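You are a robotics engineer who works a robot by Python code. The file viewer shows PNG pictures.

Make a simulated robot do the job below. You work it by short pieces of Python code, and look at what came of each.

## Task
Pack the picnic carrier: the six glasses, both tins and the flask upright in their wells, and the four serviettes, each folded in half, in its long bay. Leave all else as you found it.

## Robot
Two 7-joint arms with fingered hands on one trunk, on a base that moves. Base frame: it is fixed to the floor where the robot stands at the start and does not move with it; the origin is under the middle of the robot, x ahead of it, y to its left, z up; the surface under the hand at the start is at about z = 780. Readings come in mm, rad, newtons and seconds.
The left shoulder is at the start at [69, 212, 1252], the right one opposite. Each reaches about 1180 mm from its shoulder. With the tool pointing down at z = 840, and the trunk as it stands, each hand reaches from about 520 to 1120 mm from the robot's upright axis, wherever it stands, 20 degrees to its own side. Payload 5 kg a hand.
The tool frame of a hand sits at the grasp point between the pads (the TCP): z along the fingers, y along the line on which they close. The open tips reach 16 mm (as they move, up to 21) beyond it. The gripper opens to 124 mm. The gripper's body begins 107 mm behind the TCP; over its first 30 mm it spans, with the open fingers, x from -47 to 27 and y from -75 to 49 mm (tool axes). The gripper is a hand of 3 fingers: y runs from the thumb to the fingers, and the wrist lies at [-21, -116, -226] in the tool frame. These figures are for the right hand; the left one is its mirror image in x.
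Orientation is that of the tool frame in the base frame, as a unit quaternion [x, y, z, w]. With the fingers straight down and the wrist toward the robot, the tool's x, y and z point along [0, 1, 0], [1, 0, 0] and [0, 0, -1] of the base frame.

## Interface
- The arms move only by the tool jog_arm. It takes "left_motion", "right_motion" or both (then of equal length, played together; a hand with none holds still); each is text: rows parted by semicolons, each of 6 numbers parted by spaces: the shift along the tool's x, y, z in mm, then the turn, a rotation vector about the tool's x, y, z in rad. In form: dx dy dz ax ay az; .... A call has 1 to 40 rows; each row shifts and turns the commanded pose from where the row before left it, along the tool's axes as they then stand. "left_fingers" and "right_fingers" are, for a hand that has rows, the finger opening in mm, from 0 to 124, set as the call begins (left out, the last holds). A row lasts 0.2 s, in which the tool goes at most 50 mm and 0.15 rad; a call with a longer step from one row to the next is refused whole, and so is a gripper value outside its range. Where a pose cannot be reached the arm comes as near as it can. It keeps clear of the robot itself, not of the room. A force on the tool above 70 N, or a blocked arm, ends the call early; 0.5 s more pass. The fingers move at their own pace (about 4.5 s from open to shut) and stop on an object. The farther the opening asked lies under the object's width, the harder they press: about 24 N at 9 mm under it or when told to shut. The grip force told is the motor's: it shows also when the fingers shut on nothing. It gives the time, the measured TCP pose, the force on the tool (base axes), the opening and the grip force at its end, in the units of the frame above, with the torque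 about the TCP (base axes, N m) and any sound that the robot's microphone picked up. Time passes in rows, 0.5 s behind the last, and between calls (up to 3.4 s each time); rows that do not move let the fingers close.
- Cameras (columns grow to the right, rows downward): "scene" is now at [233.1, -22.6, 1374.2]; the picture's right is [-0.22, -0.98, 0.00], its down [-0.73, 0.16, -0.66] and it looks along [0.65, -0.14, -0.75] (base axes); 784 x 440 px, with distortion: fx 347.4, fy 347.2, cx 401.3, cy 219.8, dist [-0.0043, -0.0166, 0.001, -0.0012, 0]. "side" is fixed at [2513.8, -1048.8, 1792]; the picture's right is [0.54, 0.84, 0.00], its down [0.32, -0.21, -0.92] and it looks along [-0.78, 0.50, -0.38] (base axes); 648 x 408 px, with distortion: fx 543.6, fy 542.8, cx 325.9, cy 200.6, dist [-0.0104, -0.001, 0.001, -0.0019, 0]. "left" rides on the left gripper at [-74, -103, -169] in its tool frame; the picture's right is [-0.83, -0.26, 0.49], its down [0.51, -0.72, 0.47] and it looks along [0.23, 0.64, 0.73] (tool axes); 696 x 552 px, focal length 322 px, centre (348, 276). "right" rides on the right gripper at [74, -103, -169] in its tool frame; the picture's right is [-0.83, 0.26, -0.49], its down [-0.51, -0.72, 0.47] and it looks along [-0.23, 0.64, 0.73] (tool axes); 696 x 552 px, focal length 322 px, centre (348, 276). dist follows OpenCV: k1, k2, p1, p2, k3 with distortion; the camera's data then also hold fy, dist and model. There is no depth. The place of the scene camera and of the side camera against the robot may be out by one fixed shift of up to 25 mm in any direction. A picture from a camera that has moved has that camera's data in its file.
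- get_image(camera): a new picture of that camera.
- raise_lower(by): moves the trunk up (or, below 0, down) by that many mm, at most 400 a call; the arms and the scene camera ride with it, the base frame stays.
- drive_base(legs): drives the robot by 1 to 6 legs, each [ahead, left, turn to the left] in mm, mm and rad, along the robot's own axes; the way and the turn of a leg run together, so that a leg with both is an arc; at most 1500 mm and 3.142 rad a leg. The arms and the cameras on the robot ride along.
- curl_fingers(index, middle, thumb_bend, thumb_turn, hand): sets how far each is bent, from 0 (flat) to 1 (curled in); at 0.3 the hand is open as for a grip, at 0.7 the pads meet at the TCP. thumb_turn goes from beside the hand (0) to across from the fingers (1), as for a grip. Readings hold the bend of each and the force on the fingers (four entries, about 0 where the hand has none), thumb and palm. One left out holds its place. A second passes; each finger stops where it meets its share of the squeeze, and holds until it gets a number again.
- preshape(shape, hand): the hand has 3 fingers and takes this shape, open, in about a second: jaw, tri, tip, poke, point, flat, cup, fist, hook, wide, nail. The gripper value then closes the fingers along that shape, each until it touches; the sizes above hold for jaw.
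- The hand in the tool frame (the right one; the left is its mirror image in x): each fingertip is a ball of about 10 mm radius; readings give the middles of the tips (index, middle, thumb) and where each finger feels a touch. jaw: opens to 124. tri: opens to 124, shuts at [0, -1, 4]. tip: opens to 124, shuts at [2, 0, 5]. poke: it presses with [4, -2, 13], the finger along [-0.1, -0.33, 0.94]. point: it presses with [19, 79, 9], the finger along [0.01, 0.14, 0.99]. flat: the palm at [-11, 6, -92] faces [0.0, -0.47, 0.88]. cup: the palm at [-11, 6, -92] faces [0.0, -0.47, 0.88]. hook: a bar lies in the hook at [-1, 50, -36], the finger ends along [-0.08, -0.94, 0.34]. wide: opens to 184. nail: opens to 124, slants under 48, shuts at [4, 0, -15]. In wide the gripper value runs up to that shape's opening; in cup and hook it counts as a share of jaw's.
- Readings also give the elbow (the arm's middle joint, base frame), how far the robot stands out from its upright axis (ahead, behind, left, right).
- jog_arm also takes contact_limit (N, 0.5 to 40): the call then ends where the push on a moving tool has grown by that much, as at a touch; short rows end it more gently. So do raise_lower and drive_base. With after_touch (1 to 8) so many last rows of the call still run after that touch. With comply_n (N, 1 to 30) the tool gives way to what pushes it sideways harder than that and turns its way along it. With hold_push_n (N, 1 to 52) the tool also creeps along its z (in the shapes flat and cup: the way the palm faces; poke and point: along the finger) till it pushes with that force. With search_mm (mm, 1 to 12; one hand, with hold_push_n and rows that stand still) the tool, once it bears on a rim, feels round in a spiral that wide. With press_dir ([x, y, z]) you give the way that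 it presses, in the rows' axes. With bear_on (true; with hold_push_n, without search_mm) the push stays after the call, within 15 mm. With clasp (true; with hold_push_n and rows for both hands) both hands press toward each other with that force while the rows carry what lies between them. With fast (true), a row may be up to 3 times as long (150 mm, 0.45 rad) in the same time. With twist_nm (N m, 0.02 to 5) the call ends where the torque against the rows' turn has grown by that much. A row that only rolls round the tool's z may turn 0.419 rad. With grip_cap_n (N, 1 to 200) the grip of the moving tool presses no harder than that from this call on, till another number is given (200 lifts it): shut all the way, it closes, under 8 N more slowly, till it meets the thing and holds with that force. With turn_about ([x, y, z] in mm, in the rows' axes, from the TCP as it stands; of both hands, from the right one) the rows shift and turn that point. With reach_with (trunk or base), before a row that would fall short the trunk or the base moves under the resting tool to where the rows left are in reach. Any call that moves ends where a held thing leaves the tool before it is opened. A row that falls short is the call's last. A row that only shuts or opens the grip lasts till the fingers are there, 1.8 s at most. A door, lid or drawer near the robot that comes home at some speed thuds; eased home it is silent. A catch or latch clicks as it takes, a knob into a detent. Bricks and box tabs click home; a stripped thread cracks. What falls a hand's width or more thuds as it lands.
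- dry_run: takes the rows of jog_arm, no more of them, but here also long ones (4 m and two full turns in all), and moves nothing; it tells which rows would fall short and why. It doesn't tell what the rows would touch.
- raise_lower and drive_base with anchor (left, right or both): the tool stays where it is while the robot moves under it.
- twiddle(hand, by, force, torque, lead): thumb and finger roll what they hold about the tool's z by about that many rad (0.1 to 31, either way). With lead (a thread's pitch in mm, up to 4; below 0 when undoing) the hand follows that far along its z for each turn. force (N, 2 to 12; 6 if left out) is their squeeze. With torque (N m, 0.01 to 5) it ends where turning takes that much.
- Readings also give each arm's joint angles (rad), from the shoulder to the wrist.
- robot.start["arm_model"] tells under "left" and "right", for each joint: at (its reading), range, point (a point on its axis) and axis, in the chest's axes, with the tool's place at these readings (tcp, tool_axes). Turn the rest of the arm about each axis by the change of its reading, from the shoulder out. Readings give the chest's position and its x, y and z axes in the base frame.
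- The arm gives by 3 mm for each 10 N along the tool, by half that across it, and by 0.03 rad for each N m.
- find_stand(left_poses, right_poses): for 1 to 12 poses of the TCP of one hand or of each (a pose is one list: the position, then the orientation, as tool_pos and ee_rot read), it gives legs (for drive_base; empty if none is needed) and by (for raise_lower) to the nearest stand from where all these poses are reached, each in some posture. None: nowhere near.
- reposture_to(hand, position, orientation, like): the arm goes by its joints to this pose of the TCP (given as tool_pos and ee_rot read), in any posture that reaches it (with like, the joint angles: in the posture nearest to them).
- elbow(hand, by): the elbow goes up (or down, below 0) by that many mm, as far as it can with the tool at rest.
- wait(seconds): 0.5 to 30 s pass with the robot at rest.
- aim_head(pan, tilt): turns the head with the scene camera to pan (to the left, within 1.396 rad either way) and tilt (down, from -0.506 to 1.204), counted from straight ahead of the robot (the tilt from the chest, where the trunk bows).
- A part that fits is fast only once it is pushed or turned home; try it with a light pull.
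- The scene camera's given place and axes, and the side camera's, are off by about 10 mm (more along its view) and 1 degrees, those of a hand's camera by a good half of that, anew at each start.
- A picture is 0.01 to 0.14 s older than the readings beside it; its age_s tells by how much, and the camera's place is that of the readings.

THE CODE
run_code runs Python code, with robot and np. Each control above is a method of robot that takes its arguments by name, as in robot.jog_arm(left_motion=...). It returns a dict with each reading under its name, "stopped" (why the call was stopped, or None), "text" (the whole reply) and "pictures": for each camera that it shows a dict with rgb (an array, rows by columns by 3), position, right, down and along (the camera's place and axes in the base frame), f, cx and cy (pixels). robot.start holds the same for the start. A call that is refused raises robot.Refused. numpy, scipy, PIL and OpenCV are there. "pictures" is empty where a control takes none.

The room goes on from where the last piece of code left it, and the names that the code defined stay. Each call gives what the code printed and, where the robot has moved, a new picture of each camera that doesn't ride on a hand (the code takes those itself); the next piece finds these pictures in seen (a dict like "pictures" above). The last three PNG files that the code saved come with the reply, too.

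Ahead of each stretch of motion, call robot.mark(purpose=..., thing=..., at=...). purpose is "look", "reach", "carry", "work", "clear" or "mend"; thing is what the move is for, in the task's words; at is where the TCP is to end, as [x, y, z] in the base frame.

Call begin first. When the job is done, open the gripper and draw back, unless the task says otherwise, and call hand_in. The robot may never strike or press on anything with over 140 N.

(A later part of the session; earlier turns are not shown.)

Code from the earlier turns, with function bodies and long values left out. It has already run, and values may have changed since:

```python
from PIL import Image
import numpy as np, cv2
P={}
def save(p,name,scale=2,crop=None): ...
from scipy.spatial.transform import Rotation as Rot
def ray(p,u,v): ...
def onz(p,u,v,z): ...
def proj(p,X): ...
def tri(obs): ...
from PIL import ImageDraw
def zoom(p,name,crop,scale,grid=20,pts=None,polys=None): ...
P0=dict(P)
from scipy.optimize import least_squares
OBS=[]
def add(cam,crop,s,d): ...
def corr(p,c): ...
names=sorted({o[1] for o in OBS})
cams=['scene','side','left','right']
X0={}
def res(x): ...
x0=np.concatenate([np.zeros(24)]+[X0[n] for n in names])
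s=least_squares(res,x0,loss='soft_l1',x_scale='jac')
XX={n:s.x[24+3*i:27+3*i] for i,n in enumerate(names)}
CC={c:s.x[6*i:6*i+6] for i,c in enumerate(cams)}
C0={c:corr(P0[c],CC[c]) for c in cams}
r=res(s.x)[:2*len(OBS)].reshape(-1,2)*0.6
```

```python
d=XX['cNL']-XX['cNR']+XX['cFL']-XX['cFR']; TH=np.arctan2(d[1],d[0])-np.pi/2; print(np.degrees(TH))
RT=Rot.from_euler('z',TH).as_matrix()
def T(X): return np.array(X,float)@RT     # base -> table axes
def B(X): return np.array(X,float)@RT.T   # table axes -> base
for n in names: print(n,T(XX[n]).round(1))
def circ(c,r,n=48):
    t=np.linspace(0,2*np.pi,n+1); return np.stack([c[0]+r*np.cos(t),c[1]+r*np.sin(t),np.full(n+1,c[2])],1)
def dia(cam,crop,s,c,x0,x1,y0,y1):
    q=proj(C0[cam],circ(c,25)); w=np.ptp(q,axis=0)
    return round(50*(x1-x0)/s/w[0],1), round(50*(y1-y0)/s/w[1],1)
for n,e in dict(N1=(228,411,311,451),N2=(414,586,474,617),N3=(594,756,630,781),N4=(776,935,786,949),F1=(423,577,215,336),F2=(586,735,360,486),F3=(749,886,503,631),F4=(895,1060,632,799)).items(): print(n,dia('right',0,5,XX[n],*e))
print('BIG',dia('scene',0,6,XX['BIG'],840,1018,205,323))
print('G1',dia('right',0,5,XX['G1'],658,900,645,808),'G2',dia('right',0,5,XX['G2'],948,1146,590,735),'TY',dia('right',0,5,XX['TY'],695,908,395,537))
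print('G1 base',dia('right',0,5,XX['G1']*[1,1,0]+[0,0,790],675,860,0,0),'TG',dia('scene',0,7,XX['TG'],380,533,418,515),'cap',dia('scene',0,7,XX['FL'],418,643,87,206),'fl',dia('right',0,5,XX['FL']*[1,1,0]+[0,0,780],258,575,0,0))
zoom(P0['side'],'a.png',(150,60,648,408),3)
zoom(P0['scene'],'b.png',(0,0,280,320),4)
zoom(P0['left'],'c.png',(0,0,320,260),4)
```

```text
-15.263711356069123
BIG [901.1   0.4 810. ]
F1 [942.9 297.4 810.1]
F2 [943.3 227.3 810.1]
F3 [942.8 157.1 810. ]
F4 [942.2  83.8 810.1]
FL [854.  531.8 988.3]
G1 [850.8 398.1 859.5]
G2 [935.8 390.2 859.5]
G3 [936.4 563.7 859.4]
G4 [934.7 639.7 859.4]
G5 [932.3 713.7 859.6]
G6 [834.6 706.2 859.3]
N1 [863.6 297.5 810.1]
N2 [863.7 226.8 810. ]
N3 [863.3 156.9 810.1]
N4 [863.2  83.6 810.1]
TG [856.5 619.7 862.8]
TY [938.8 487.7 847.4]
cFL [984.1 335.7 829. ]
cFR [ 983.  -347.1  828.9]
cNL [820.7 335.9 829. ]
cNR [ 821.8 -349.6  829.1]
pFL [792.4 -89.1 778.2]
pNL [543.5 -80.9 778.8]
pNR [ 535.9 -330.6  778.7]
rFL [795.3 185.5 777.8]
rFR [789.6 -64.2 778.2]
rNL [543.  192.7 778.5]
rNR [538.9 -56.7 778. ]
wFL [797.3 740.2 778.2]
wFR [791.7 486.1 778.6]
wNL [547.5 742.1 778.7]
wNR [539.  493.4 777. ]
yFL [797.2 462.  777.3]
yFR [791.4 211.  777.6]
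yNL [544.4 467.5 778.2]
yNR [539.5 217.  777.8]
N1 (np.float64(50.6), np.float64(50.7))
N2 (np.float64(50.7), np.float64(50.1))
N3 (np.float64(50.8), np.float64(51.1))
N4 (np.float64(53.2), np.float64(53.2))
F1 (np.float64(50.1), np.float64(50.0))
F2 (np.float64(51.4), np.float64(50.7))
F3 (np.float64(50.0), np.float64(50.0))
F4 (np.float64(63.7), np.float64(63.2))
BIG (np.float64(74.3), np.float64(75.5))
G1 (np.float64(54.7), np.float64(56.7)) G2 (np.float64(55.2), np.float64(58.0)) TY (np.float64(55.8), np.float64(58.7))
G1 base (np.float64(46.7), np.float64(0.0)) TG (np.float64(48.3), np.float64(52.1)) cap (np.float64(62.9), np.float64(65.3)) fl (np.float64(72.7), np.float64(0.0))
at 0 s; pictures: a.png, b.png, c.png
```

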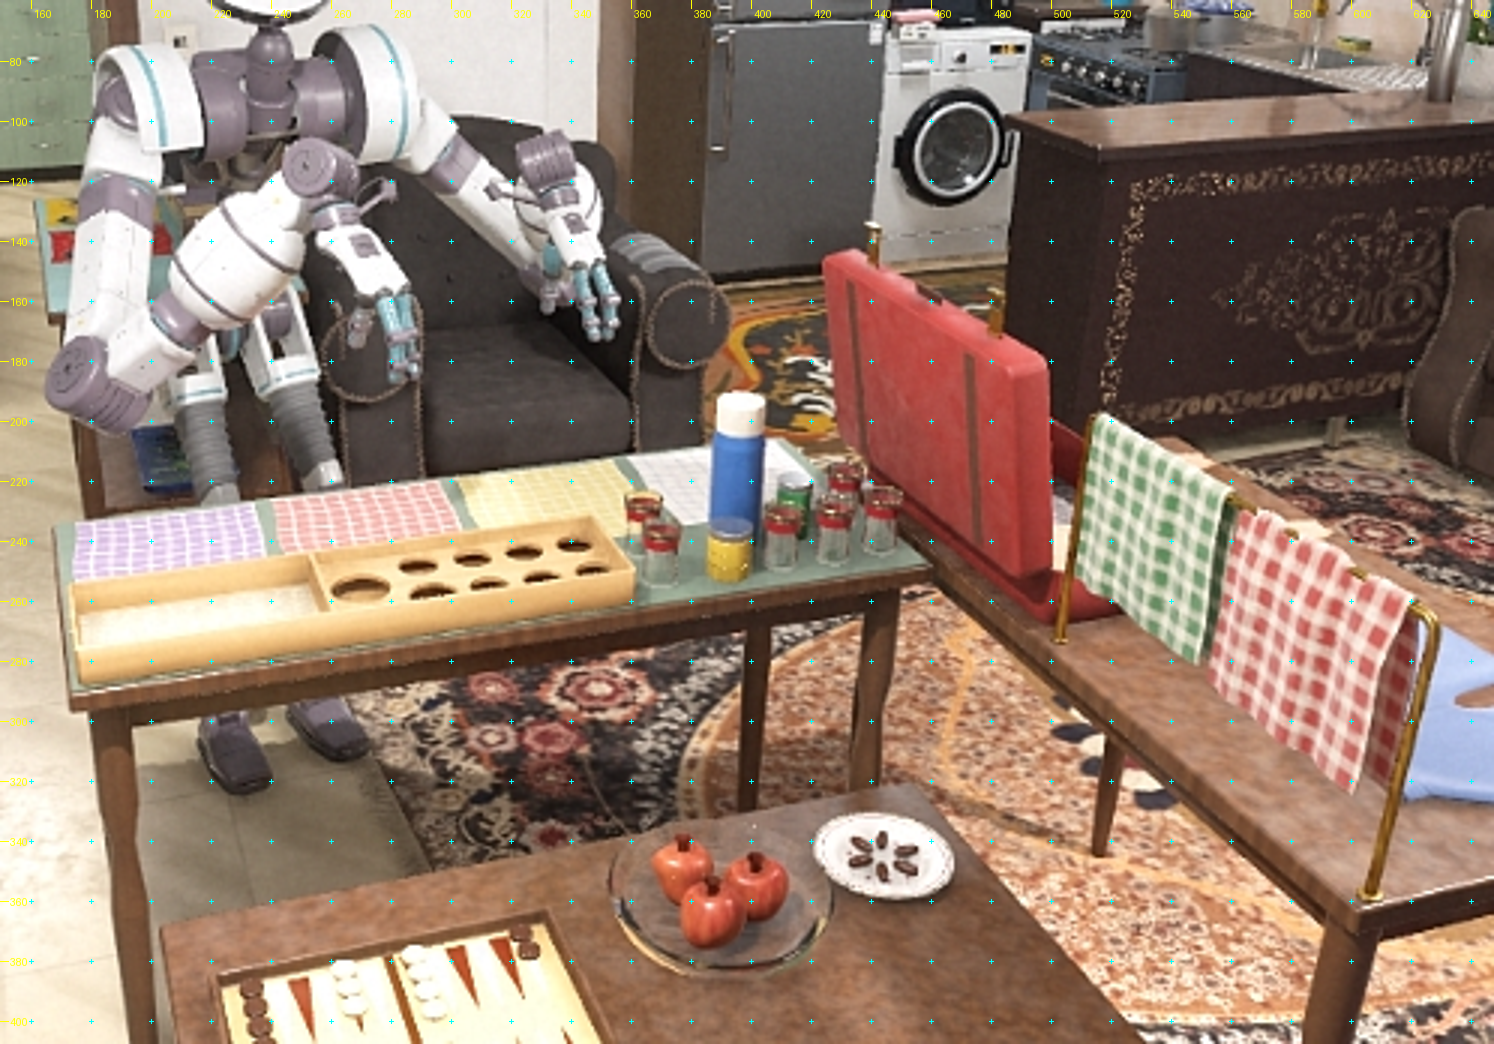

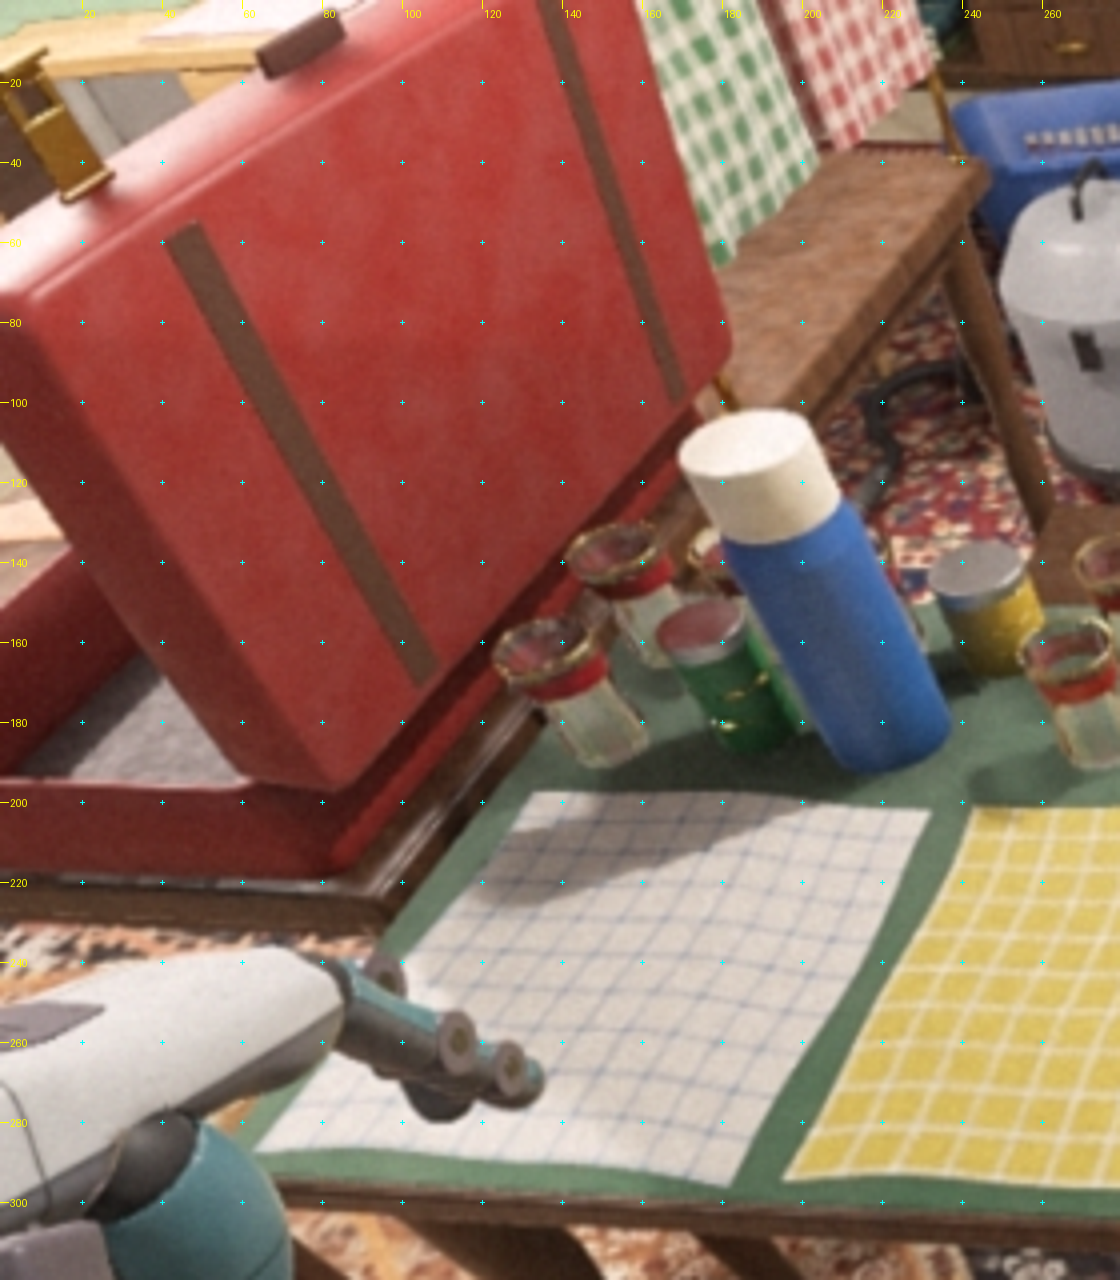

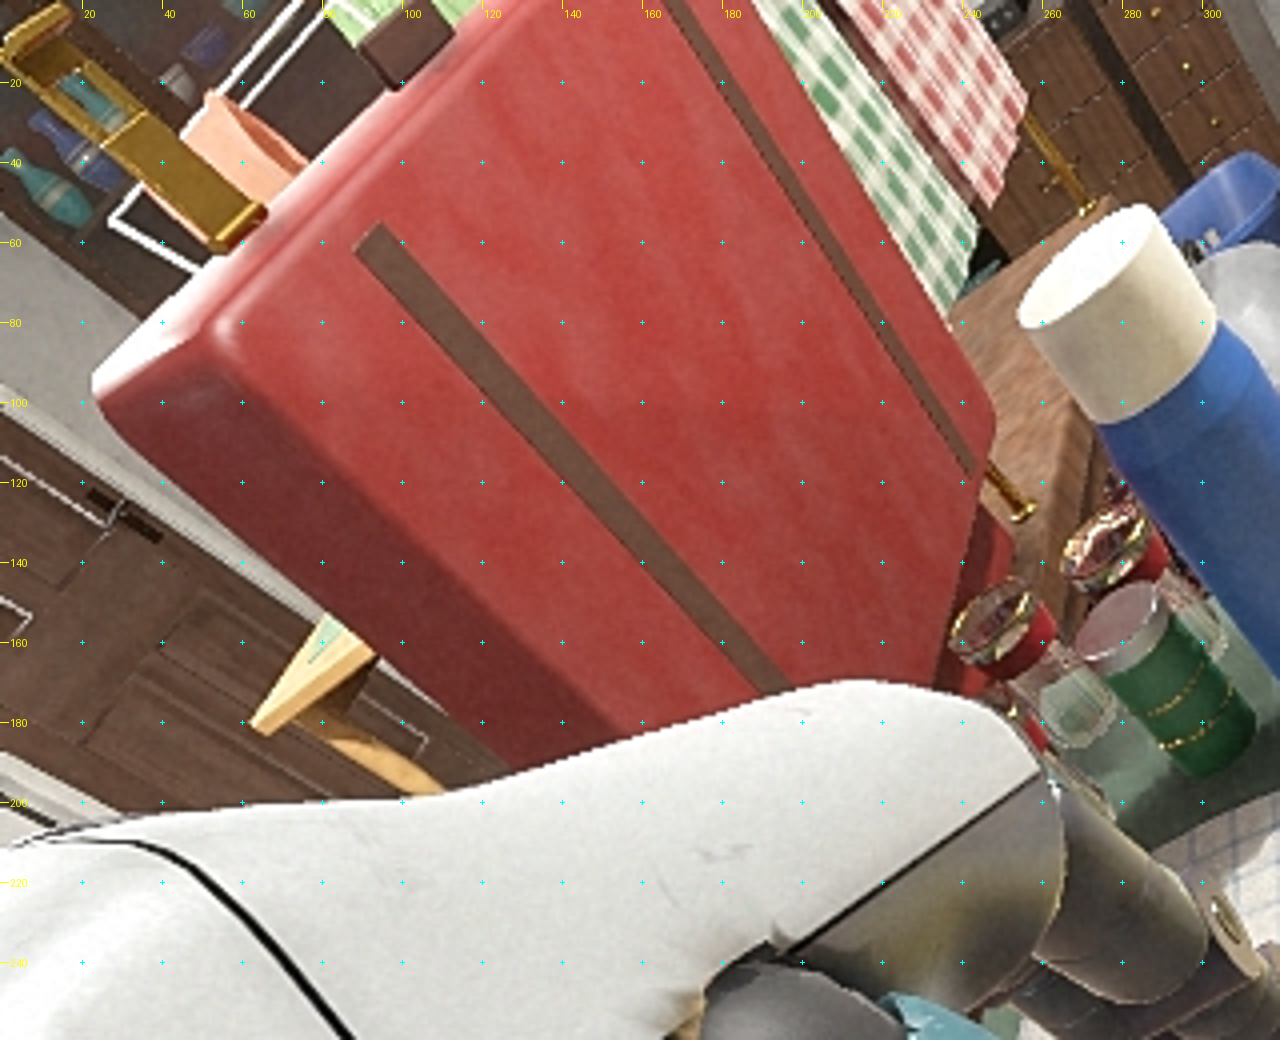

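```python
def px(crop,s,x,y): return (crop[0]+x/s-0.5,crop[1]+y/s-0.5)
def tr(*o):
    X,e=tri([(C0[c],*px(cr,s,x,y)) for c,cr,s,x,y in o]); return T(X).round(0),e
S=('side',(150,60),3); Sc=('scene',(0,0),4); L=('left',(0,0),4)
print('strap1 top',tr((*S,850,281),(*Sc,183,232),(*L,368,238)))
print('strap1 bot',tr((*Sc,428,675),(*S,862,450)))
print('strap2 bot',tr((*S,981,543),(*Sc,678,397),(*L,975,470)))
print('corner top near',tr((*S,826,262),(*Sc,25,300),(*L,215,335)))
print('corner bot far',tr((*S,1022,575),(*Sc,728,355),(*L,993,425)))
print('near corner table2',T(onz(C0['scene'],*px((0,0),4,378,893),740)))
for nm,x,y,z in [('chair arm L front',685,325,550),('chair arm R front',375,355,550),('seat front',530,400,430),('footR',245,793,0),('footL',355,758,0),('tab FR',72,692,778),('tab FL',932,560,778),('tab NR',55,523,778)]:
    print(nm,T(onz(C0['side'],*px((150,60),3,x,y),z)).round())
for nm,x,y in [('near edge L',70,298),('near edge R',620,324)]: print(nm,T(onz(C0['scene'],x,y,778)).round())
for nm,x,y in [('div near',455.3,186.5),('div far',453,143.5)]: print(nm,T(onz(C0['scene'],x,y,829)).round())
print('bay floor', tr(('scene',(280,125),6,1063,220),('side',(160,175),5,500,470)))
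zoom(P0['right'],'a.png',(400,360,560,552),6)
```

```text
strap1 top (array([ 805.,  709., 1124.]), [array([ 0.1, -0.3]), array([0. , 0.2]), array([1.1, 0.4])])
strap1 bot (array([803., 752., 867.]), [array([0.7, 0.4]), array([ 0.2, -0.2])])
strap2 bot (array([1109.,  758.,  864.]), [array([ 0.3, -0.2]), array([0.7, 0.7]), array([-0.4, -0.4])])
corner top near (array([ 727.,  713., 1132.]), [array([ 0.4, -1.2]), array([2. , 1.1]), array([2.7, 1.9])])
corner bot far (array([1188.,  766.,  854.]), [array([-0.1,  0.4]), array([-0.4,  0.5]), array([-0.4, -1. ])])
near corner table2 [744.481 833.62  740.   ]
chair arm L front [-625. 1080.  550.]
chair arm R front [-633.  345.  550.]
seat front [-565.  683.  430.]
footR [132. -85.   0.]
footL [ 80. 132.   0.]
tab FR [ 992. -359.  778.]
tab FL [988. 766. 778.]
tab NR [ 526. -360.  778.]
near edge L [523. 714. 778.]
near edge R [ 519. -336.  778.]
div near [817. -45. 829.]
div far [981. -48. 829.]
bay floor (array([955., -55., 793.]), [array([-2. , -0.3]), array([-1.4,  0.1])])
at 0 s; pictures: a.png
```

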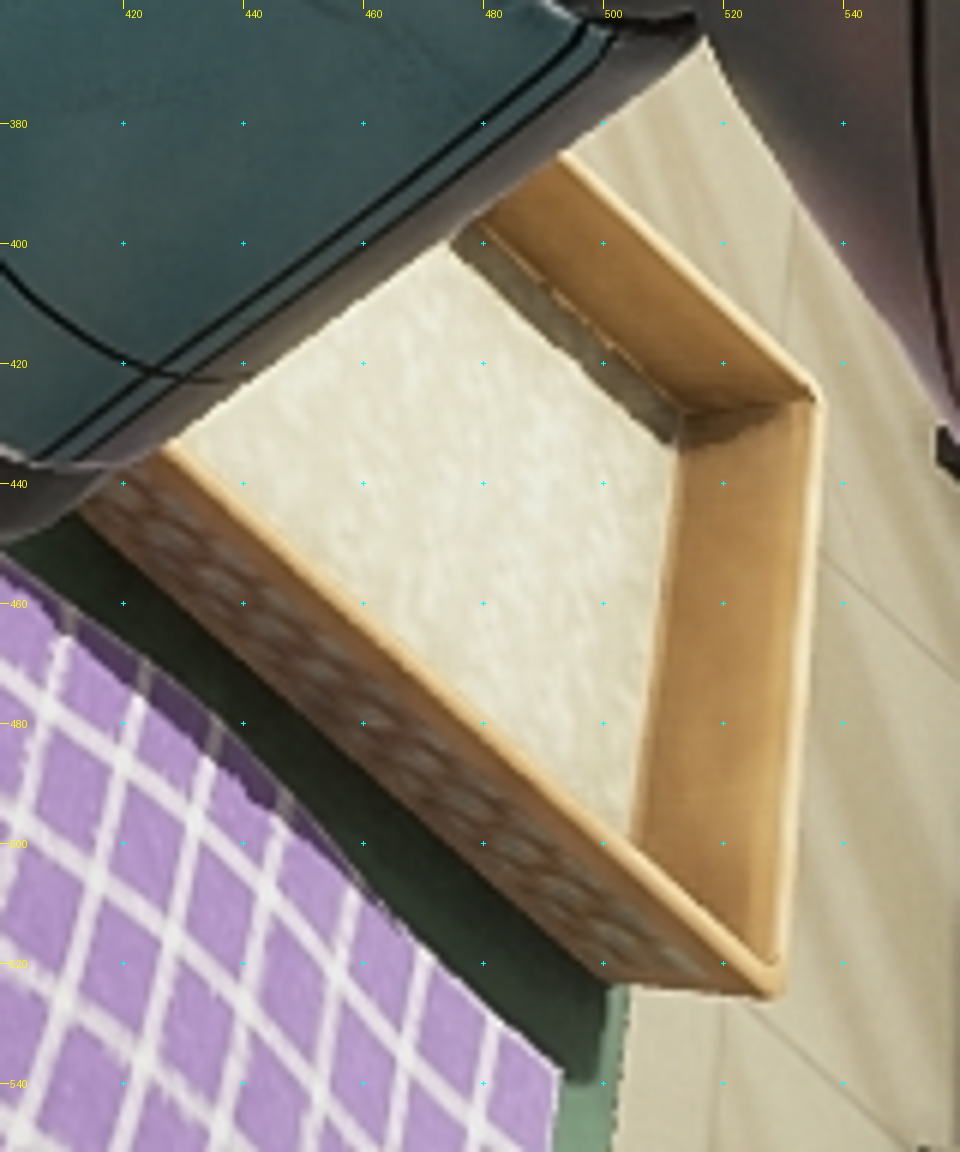

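```python
RD=np.array([[0,1,0],[1,0,0],[0,0,-1.]])  # tool axes (columns) in table axes, fingers down
def ori(yaw=0,pitch=0,roll=0):
    # table axes. yaw: left; pitch>0: fingers point away from robot; roll>0: fingers point left
    return Rot.from_euler('z',yaw,degrees=True).as_matrix()@Rot.from_euler('x',roll,degrees=True).as_matrix()@Rot.from_euler('y',-pitch,degrees=True).as_matrix()@RD
def pose(p,R): return list(B(p))+list(Rot.from_matrix(RT@R).as_quat())
print(ori(0,20,0)[:,2],ori(0,0,20)[:,2])
def fs(L,R):
    k={}
    if L: k['left_poses']=[[float(v) for v in pose(*x)] for x in L]
    if R: k['right_poses']=[[float(v) for v in pose(*x)] for x in R]
    r=robot.find_stand(**k); return r['text']
bayL=[([965,-90,960],ori()),([850,-90,830],ori(0,30))]; bayR=[([965,-305,960],ori()),([850,-305,830],ori(0,30))]
for nm,b in [('p',-208),('r',64),('y',339),('w',615)]:
    print(nm,fs(bayL+[([667,b+108,795],ori()),([667,b+108,960],ori())],bayR+[([667,b-108,795],ori()),([667,b-108,960],ori())]))
AM=robot.start['arm_model']
def fk(side,q):
    m=AM[side]; R=np.eye(3); t=np.zeros(3); pts=[]
    for i in range(7):
        p=np.array(m['point'][i]); ax=np.array(m['axis'][i]); ax=ax/np.linalg.norm(ax)
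        pts.append(R@p+t)
        Ri=Rot.from_rotvec(ax*(q[i]-m['at'][i])).as_matrix()
        t=t+R@(p-Ri@p); R=R@Ri
    return R@np.array(m['tcp'])+t, R@np.array(m['tool_axes']).T, np.array(pts)
st=robot.start
Cx=np.array(st['chest axes']).T; cp=np.array(st['chest position'])
for sd in ['left','right']:
    p,R,pts=fk(sd,st[sd+'_joint angles']); print(Cx@p+cp, (pts@Cx.T+cp).round())
```

```text
[ 0.342  0.    -0.94 ] [ 0.     0.342 -0.94 ]
p legs: [[75.0, -75.0, 0.0], [0.0, 0.0, -0.262]]
by: 0.0
r legs: [[75.0, -75.0, 0.0], [0.0, 0.0, -0.262]]
by: 0.0
y legs: [[150.0, -150.0, 0.0]]
by: 100.0
w legs: [[150.0, 0.0, 0.0]]
by: -300.0
[509.147 320.457 966.566] [[  69.  128. 1252.]
 [  69.  212. 1252.]
 [  73.  312. 1149.]
 [ 119.  548.  914.]
 [ 227.  494.  995.]
 [ 395.  342. 1193.]
 [ 428.  342. 1149.]]
[ 690.77  -109.136 1041.724] [[  69. -128. 1252.]
 [  69. -212. 1252.]
 [ 161. -274. 1160.]
 [ 403. -401.  963.]
 [ 481. -317. 1053.]
 [ 576. -130. 1268.]
 [ 609. -130. 1224.]]
at 0 s; pictures: scene, side
```

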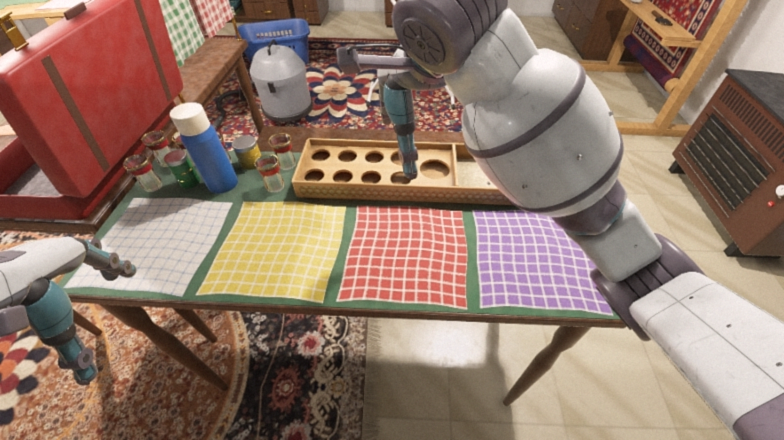

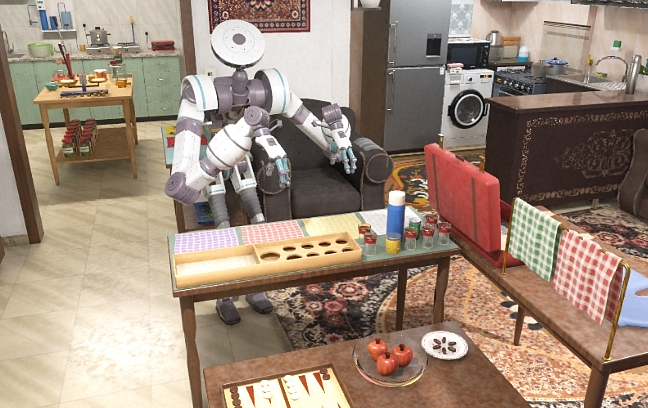

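```python
def chest_at(a,b,yaw=0,dz=0):
    # chest pose in table axes for robot standing at (a,b), heading yaw (deg, relative to table)
    Rz=Rot.from_euler('z',yaw,degrees=True).as_matrix()
    return Rz@np.array([51.3,0,1260.6+dz])+[a,b,0], Rz@Cx
def ik(side,p,R,ch,q0,w=0.02):
    lo,hi=np.array(AM[side]['range']).T
    def f(q):
        t,Rr,_=fk(side,q)
        return np.concatenate([(ch[1]@t+ch[0]-p),300*Rot.from_matrix(R.T@ch[1]@Rr).as_rotvec(),w*100*(q-q0)])
    s=least_squares(f,np.clip(q0,lo+0.021,hi-0.021),bounds=(lo+0.02,hi-0.02))
    t,Rr,pts=fk(side,s.x)
    return s.x,np.linalg.norm(s.fun[:6]),pts@ch[1].T+ch[0]
for (a,b) in [(0,-150),(80,-150),(80,0),(80,150)]:
    ch=chest_at(a,b); print('stand',a,b)
    for sd,sg in [('left',1),('right',-1)]:
        q=np.array(st[sd+'_joint angles'])
        for p,R in [([667,-208+sg*108,795],ori()),([667,-208+sg*108,960],ori()),([965,-197+sg*108,960],ori()),([965,-197+sg*108,900],ori()),([850,-197+sg*108,830],ori(0,30)),([667,64+sg*108,795],ori()),([667,339+sg*108,795],ori()),([667,339+sg*108,960],ori())]:
            q,e,pts=ik(sd,np.array(p),R,ch,q)
            print(sd,p,round(e,1),q.round(2),'elbow',pts[3].round())
r=robot.dry_run(right_motion='0 0 200 0 0 0'); print(r)
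```

```text
stand 0 -150
left [667, -100, 795] 0.0 [ 0.78  0.28 -0.56  2.02  0.06 -1.6   0.62] elbow [248. 175. 821.]
left [667, -100, 960] 0.0 [ 1.01  0.22 -0.5   2.14  0.16 -1.95  0.58] elbow [343. 148. 867.]
left [965, -89, 960] 0.0 [ 1.41  0.1  -0.45  1.23  0.22 -1.47  0.39] elbow [ 478.   92. 1003.]
left [965, -89, 900] 0.0 [ 1.35  0.1  -0.47  1.2   0.2  -1.39  0.4 ] elbow [463.  92. 979.]
left [850, -89, 830] 0.0 [ 0.84  0.21 -0.49  1.74 -0.25 -0.97  0.63] elbow [274. 143. 826.]
left [667, 172, 795] 0.0 [ 0.6   0.65 -0.18  2.02  0.47 -1.37  0.41] elbow [161. 348. 878.]
left [667, 447, 795] 0.0 [ 0.5   0.84  0.18  1.67  0.87 -1.16 -0.05] elbow [118. 422. 939.]
left [667, 447, 960] 0.0 [ 0.63  0.98  0.22  1.78  0.99 -1.4   0.06] elbow [ 148.  464. 1003.]
right [667, -316, 795] 0.0 [ 0.82  0.62 -0.59  2.06  0.32 -1.46  0.75] elbow [ 241. -624.  889.]
right [667, -316, 960] 0.0 [ 1.05  0.61 -0.51  2.19  0.5  -1.78  0.74] elbow [ 320. -620.  935.]
right [965, -305, 960] 0.0 [ 1.45  0.33 -0.61  1.27  0.46 -1.41  0.44] elbow [ 472. -495. 1027.]
right [965, -305, 900] 0.0 [ 1.39  0.32 -0.62  1.24  0.44 -1.33  0.44] elbow [ 458. -493. 1003.]
right [850, -305, 830] 0.0 [ 0.85  0.43 -0.51  1.78 -0.1  -0.92  0.71] elbow [ 268. -544.  855.]
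right [667, -44, 795] 0.0 [ 0.87  0.04 -0.73  1.85 -0.13 -1.64  0.71] elbow [ 284. -359.  823.]
right [667, 231, 795] 0.0 [ 1.05 -0.38 -0.93  1.27 -0.26 -1.56  0.96] elbow [ 331. -157.  906.]
right [667, 231, 960] 0.0 [ 1.3  -0.38 -0.95  1.4  -0.05 -1.83  0.99] elbow [ 408. -156.  981.]
stand 80 -150
left [667, -100, 795] 0.0 [ 0.66  0.32 -0.59  2.19  0.   -1.66  0.66] elbow [273. 193. 807.]
left [667, -100, 960] 0.1 [ 1.08  0.44 -0.72  2.33  0.35 -1.99  0.92] elbow [430. 246. 909.]
left [965, -89, 960] 0.0 [ 1.38  0.3  -0.68  1.53  0.41 -1.56  0.63] elbow [536. 182. 995.]
left [965, -89, 900] 0.0 [ 1.32  0.3  -0.71  1.5   0.37 -1.48  0.64] elbow [518. 183. 971.]
left [850, -89, 830] 0.0 [ 0.87  0.46 -0.77  1.94 -0.27 -1.12  0.96] elbow [350. 252. 860.]
left [667, 172, 795] 0.0 [ 0.69  1.16 -0.61  2.2   0.53 -1.11  0.94] elbow [ 226.  492. 1055.]
left [667, 447, 795] 0.1 [ 0.05  1.19  0.22  1.84  1.04 -0.83  0.23] elbow [ 114.  509. 1082.]
left [667, 447, 960] 0.0 [ 0.04  1.22  0.54  1.95  1.18 -1.14  0.21] elbow [ 118.  518. 1106.]
right [667, -316, 795] 0.0 [ 0.7   0.7  -0.59  2.25  0.27 -1.5   0.83] elbow [ 269. -653.  890.]
right [667, -316, 960] 0.0 [ 0.95  0.66 -0.5   2.38  0.51 -1.85  0.82] elbow [ 362. -643.  927.]
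right [965, -305, 960] 0.0 [ 1.33  0.42 -0.59  1.56  0.47 -1.54  0.53] elbow [ 512. -536.  990.]
right [965, -305, 900] 0.0 [ 1.27  0.42 -0.61  1.54  0.44 -1.45  0.54] elbow [ 493. -536.  966.]
right [850, -305, 830] 0.0 [ 0.73  0.52 -0.54  1.98 -0.16 -1.    0.81] elbow [ 296. -584.  853.]
right [667, -44, 795] 0.0 [ 0.77  0.08 -0.81  2.02 -0.18 -1.73  0.76] elbow [ 321. -375.  804.]
right [667, 231, 795] 0.0 [ 0.91 -0.37 -0.99  1.45 -0.36 -1.66  0.96] elbow [ 359. -160.  870.]
right [667, 231, 960] 0.0 [ 1.22 -0.38 -1.03  1.57 -0.1  -1.96  1.03] elbow [ 461. -155.  951.]
stand 80 0
left [667, -100, 795] 0.0 [ 0.77  0.1  -0.8   2.03 -0.17 -1.73  0.77] elbow [321. 232. 804.]
left [667, -100, 960] 0.0 [ 0.79 -0.27 -0.57  2.15 -0.43 -1.99  0.32] elbow [328.  66. 831.]
left [965, -89, 960] 0.0 [ 1.25 -0.26 -0.29  1.38 -0.2  -1.6   0.32] elbow [501.  80. 954.]
left [965, -89, 900] 0.0 [ 1.18 -0.25 -0.3   1.35 -0.21 -1.5   0.34] elbow [482.  86. 930.]
left [850, -89, 830] 0.0 [ 0.69 -0.09 -0.54  1.8  -0.56 -1.04  0.59] elbow [292. 152. 798.]
left [667, 172, 795] 0.0 [ 0.48  0.25 -0.19  2.25  0.09 -1.59  0.3 ] elbow [197. 323. 788.]
left [667, 447, 795] 0.0 [ 0.38  0.48  0.31  2.08  0.57 -1.44 -0.01] elbow [151. 443. 831.]
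left [667, 447, 960] 0.0 [ 0.59  0.62  0.34  2.2   0.71 -1.76  0.12] elbow [235. 498. 877.]
right [667, -316, 795] 0.0 [ 0.44  0.8  -0.18  2.2   0.48 -1.32  0.57] elbow [ 178. -550.  913.]
right [667, -316, 960] 0.0 [ 0.69  0.88 -0.11  2.34  0.72 -1.64  0.63] elbow [ 255. -577.  960.]
right [965, -305, 960] 0.0 [ 1.26  0.54 -0.4   1.54  0.56 -1.49  0.32] elbow [ 472. -446.  986.]
right [965, -305, 900] 0.0 [ 1.19  0.54 -0.41  1.51  0.53 -1.39  0.32] elbow [ 454. -444.  963.]
right [850, -305, 830] 0.0 [ 0.56  0.51 -0.14  1.95  0.16 -0.83  0.41] elbow [ 229. -441.  838.]
right [667, -44, 795] 0.0 [ 0.59  0.18 -0.49  2.19 -0.09 -1.65  0.5 ] elbow [ 243. -281.  786.]
right [667, 231, 795] 0.0 [ 0.73 -0.21 -0.81  1.81 -0.41 -1.67  0.7 ] elbow [297. -87. 813.]
right [667, 231, 960] 0.0 [ 0.9  -0.34 -0.76  1.92 -0.42 -1.98  0.57] elbow [364. -30. 863.]
stand 80 150
left [667, -100, 795] 0.0 [ 0.86 -0.13 -0.95  1.77 -0.27 -1.73  0.88] elbow [355. 269. 828.]
left [667, -100, 960] 0.0 [ 0.95 -0.33 -0.81  1.88 -0.37 -1.99  0.64] elbow [380. 183. 871.]
left [965, -89, 960] 0.0 [ 1.4  -0.35 -0.51  1.09 -0.14 -1.52  0.6 ] elbow [ 526.  183. 1015.]
left [965, -89, 900] 0.0 [ 1.34 -0.33 -0.53  1.06 -0.16 -1.43  0.62] elbow [513. 188. 992.]
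left [850, -89, 830] 0.0 [ 0.93 -0.13 -0.88  1.55 -0.64 -1.21  0.96] elbow [384. 274. 843.]
left [667, 172, 795] 0.0 [ 0.67  0.26 -0.61  2.17 -0.05 -1.68  0.65] elbow [277. 463. 801.]
left [667, 447, 795] 0.0 [ 0.43  0.61 -0.09  2.22  0.4  -1.43  0.42] elbow [174. 633. 857.]
left [667, 447, 960] 0.0 [ 0.7   0.67 -0.04  2.35  0.6  -1.79  0.49] elbow [275. 658. 896.]
right [667, -316, 795] 0.0 [ 0.32  0.64  0.26  2.05  0.66 -1.33  0.1 ] elbow [ 134. -356.  873.]
right [667, -316, 960] 0.0 [ 0.5   0.79  0.32  2.18  0.83 -1.61  0.23] elbow [ 199. -411.  927.]
right [965, -305, 960] 0.0 [ 1.22  0.55 -0.11  1.4   0.56 -1.48  0.  ] elbow [ 457. -309.  979.]
right [965, -305, 900] 0.0 [ 1.15  0.54 -0.11  1.37  0.55 -1.39 -0.01] elbow [ 440. -303.  956.]
right [850, -305, 830] 0.0 [ 0.54  0.44  0.22  1.82  0.56 -0.8  -0.12] elbow [ 220. -272.  827.]
right [667, -44, 795] 0.0 [ 0.46  0.2  -0.11  2.25  0.09 -1.59  0.2 ] elbow [ 188. -152.  782.]
right [667, 231, 795] 0.0 [ 0.56 -0.13 -0.56  2.06 -0.37 -1.63  0.42] elbow [229.  17. 785.]
right [667, 231, 960] 0.0 [ 0.78 -0.26 -0.53  2.18 -0.42 -1.99  0.28] elbow [324.  80. 828.]
{'stopped': None, 'text': 'every row is in reach\nright fingertips at the last pose, as now bent (base frame): [[761.0, -100.0, 837.0], [762.0, -125.0, 836.0], [618.0, -109.0, 840.0]]', 'every row is in reach': '', 'right fingertips at the last pose, as now bent (base frame)': [[761.0, -100.0, 837.0], [762.0, -125.0, 836.0], [618.0, -109.0, 840.0]], 'pictures': {}}
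at 0 s; pictures: scene, side
```

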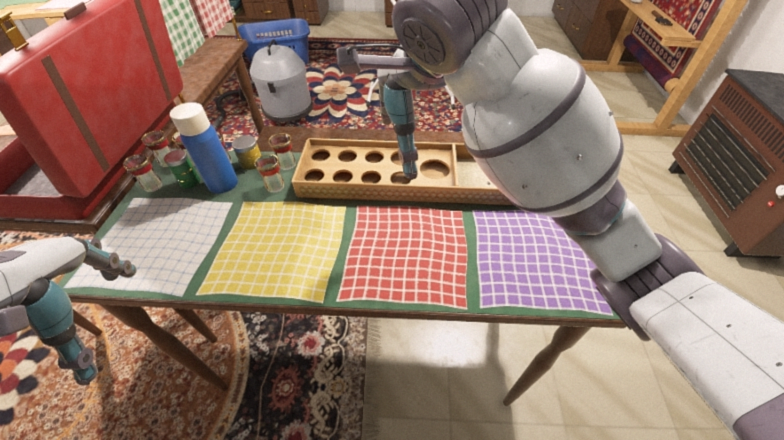

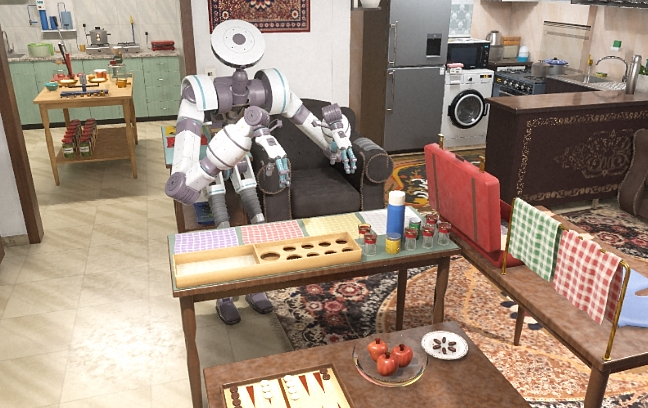

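```python
from scipy.interpolate import PchipInterpolator
cur=dict(robot.start); LOG=[]
def upd(r,show=True):
    for k,v in r.items():
        if k!='pictures': cur[k]=v
    if show:
        print('t',r.get('clock'),'stopped:',r.get('stopped'))
        for sd in ['left','right']:
            p,R=tp(sd)
            print(' ',sd,p.round(1),'ypr',ypr(R).round(1),'F',T(cur[sd+'_contact_force']).round(1),'gap',cur[sd+'_finger_gap'],'grip',cur[sd+'_grip_force'],'ff',cur[sd+'_finger forces'],'elb',T(cur[sd+'_elbow']).round())
        known=set(robot.start.keys())
        ex=[l for l in r['text'].split('\n') if l.split(':')[0] not in known]
        if ex: print('  >>',ex)
    return r
def tp(sd): return T(cur[sd+'_tool_pos']), RT.T@Rot.from_quat(cur[sd+'_ee_rot']).as_matrix()
def ypr(R):
    y,r,p=Rot.from_matrix(R@RD.T).as_euler('ZXY',degrees=True); return np.array([y,-p,r])
def plan(L=None,R=None,v=42,w=0.12,ease=True):
    H={sd:[tp(sd)]+[(np.array(p,float),Rr) for p,Rr in W] for sd,W in (('left',L),('right',R)) if W}
    n=len(next(iter(H.values()))); seg=np.zeros(n-1); vv=np.broadcast_to(v,(n-1,))
    for W in H.values():
        for i in range(n-1):
            seg[i]=max(seg[i],np.linalg.norm(W[i+1][0]-W[i][0])/vv[i],Rot.from_matrix(W[i][1].T@W[i+1][1]).magnitude()/w,1e-3)
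    s=np.concatenate([[0],np.cumsum(seg)])
    N=int(np.ceil(s[-1]))+(1 if ease and s[-1]>1 else 0)
    while True:
        wt=np.ones(N)
        if ease and N>=3: wt[0]=0.55; wt[-1]=0.45
        u=np.concatenate([[0],np.cumsum(wt)]); u=u/u[-1]*s[-1]
        out={}; ok=True; traj={}
        for sd,W in H.items():
            R0=W[0][1]
            pp=PchipInterpolator(s,np.array([x[0] for x in W]))(u)
            rv=PchipInterpolator(s,np.array([Rot.from_matrix(R0.T@x[1]).as_rotvec() for x in W]))(u)
            Rs=[R0@Rot.from_rotvec(x).as_matrix() for x in rv]
            rows=[np.concatenate([Rs[i].T@(pp[i+1]-pp[i]),Rot.from_matrix(Rs[i].T@Rs[i+1]).as_rotvec()]) for i in range(N)]
            if max(np.linalg.norm(r[:3]) for r in rows)>49.5 or max(np.linalg.norm(r[3:]) for r in rows)>0.148: ok=False
            out[sd]=rows; traj[sd]=list(zip(pp,Rs))
        if ok: return out,traj
        N+=1
def txt(rows): return '; '.join(' '.join('%.4f'%x for x in r) for r in rows)
def dry(L=None,R=None,**k):
    o,_=plan(L,R,**k); r=robot.dry_run(**{sd+'_motion':txt(x) for sd,x in o.items()}); print(len(next(iter(o.values()))),'rows:',r['text']); return r
def go(L=None,R=None,lf=None,rf=None,v=42,w=0.12,ease=True,pre=0,post=0,show=True,**kw):
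    o,_=plan(L,R,v,w,ease)
    a={sd+'_motion':txt([np.zeros(6)]*pre+x+[np.zeros(6)]*post) for sd,x in o.items()}
    if lf is not None: a['left_fingers']=lf
    if rf is not None: a['right_fingers']=rf
    return upd(robot.jog_arm(**a,**kw),show)
def mark(purpose,thing,p): robot.mark(purpose=purpose,thing=thing,at=[float(round(x,1)) for x in B(p)])
def toT(p):
    q=dict(p)
    for k in ['position','right','down','along']: q[k]=T(p[k])
    return q
def pic(c):
    p=toT(robot.get_image(camera=c)['pictures'][c]); p['cam']=c
    if c in('left','right'): p['tool']=tp(c)
    p['t']=cur['clock']; LOG.append(p); return p
def stand():
    x,y,h=cur['robot x, y, heading']; return T([x,y,0])[:2], h-TH
def drive_to(a,b,yaw=0,**kw):
    (a0,b0),h=stand(); d=Rot.from_euler('z',-h).as_matrix()@[a-a0,b-b0,0]; t=np.radians(yaw)-h
    if abs(t)>1e-3:   # arc: invert the chord
        k=t/2/np.sin(t/2); d=k*Rot.from_euler('z',-t/2).as_matrix()@d
    r=upd(robot.drive_base(legs=[[float(d[0]),float(d[1]),float(t)]],**kw)); print('stand',stand()); return r
XT={n:T(XX[n]) for n in names}
mark('reach','purple serviette',[667,-312,800])
drive_to(10,-100)
```

```text
t 2.0 stopped: None
  left [518.2 223.2 966.6] ypr [ 0.5 -0.5 -0.1] F [ 0.1 -0.1  0.1] gap 123.6 grip 0.0 ff [0.0, 0.0, 0.0, 0.1, 0.0, 0.0] elb [128. 451. 914.]
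  right [ 700.4 -206.8 1041.4] ypr [-0.3 -0.3 -0. ] F [ 0.1 -0.2  0. ] gap 123.6 grip 0.0 ff [0.0, 0.0, 0.1, 0.1, 0.0, 0.1] elb [ 412. -498.  964.]
stand (array([ 10.723, -93.993]), np.float64(0.00040201923745475376))
at 2 s; pictures: scene, side
```

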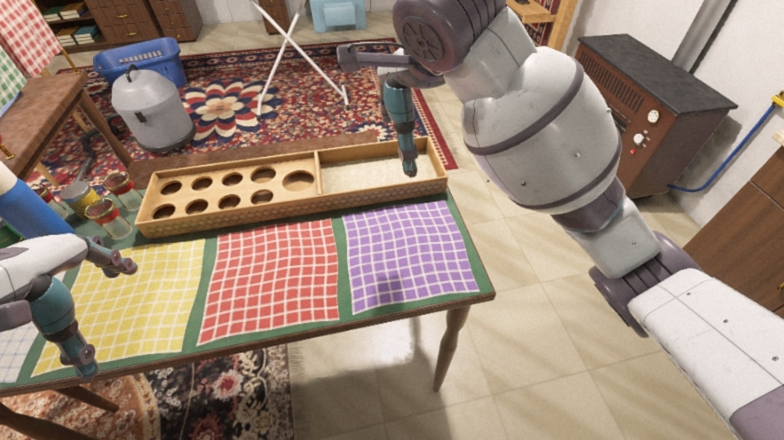

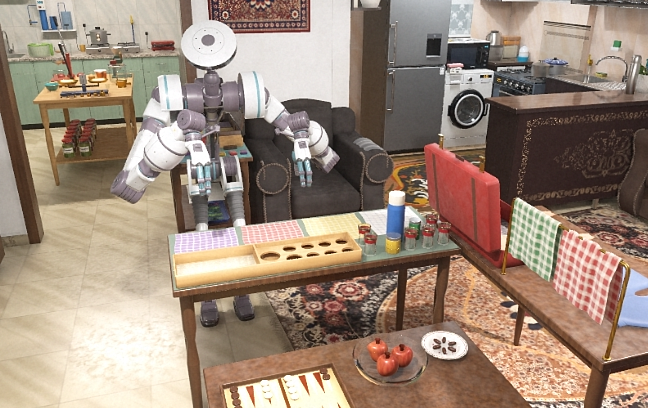

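```python
def camR(p): return np.array([p['right'],p['down'],p['along']]).T
CL={c:np.concatenate([camR(P0[c]).T@CC[c][:3],camR(P0[c]).T@CC[c][3:]]) for c in cams}
def fix(p,cl=None):
    cl=CL[p['cam']] if cl is None else cl; Rm=camR(p)
    return corr(p,np.concatenate([Rm@cl[:3],Rm@cl[3:]]))
P1={c:pic(c) for c in ['scene','left','right']}
allp=np.array(list(XT.values()))
def vis(p,X):
    X=np.atleast_2d(X); ok=(X-p['position'])@p['along']>30
    return proj(p,X[ok])
zoom(P1['scene'],'a.png',(0,110,520,400),3,pts=vis(fix(P1['scene']),allp))
zoom(P1['left'],'b.png',(0,0,696,552),2,grid=50,pts=vis(fix(P1['left']),allp))
zoom(P1['right'],'c.png',(0,0,696,552),2,grid=50,pts=vis(fix(P1['right']),allp))
dry(L=[([667,-104,815],ori())],R=[([667,-312,815],ori())])
```

```text
11 rows: every row is in reach
left fingertips at the last pose, as now bent (base frame): [[682.0, -303.0, 811.0], [689.0, -279.0, 810.0], [547.0, -256.0, 813.0]]
right fingertips at the last pose, as now bent (base frame): [[632.0, -486.0, 811.0], [627.0, -510.0, 810.0], [492.0, -457.0, 813.0]]
at 2 s; pictures: scene, side, a.png, b.png, c.png
```

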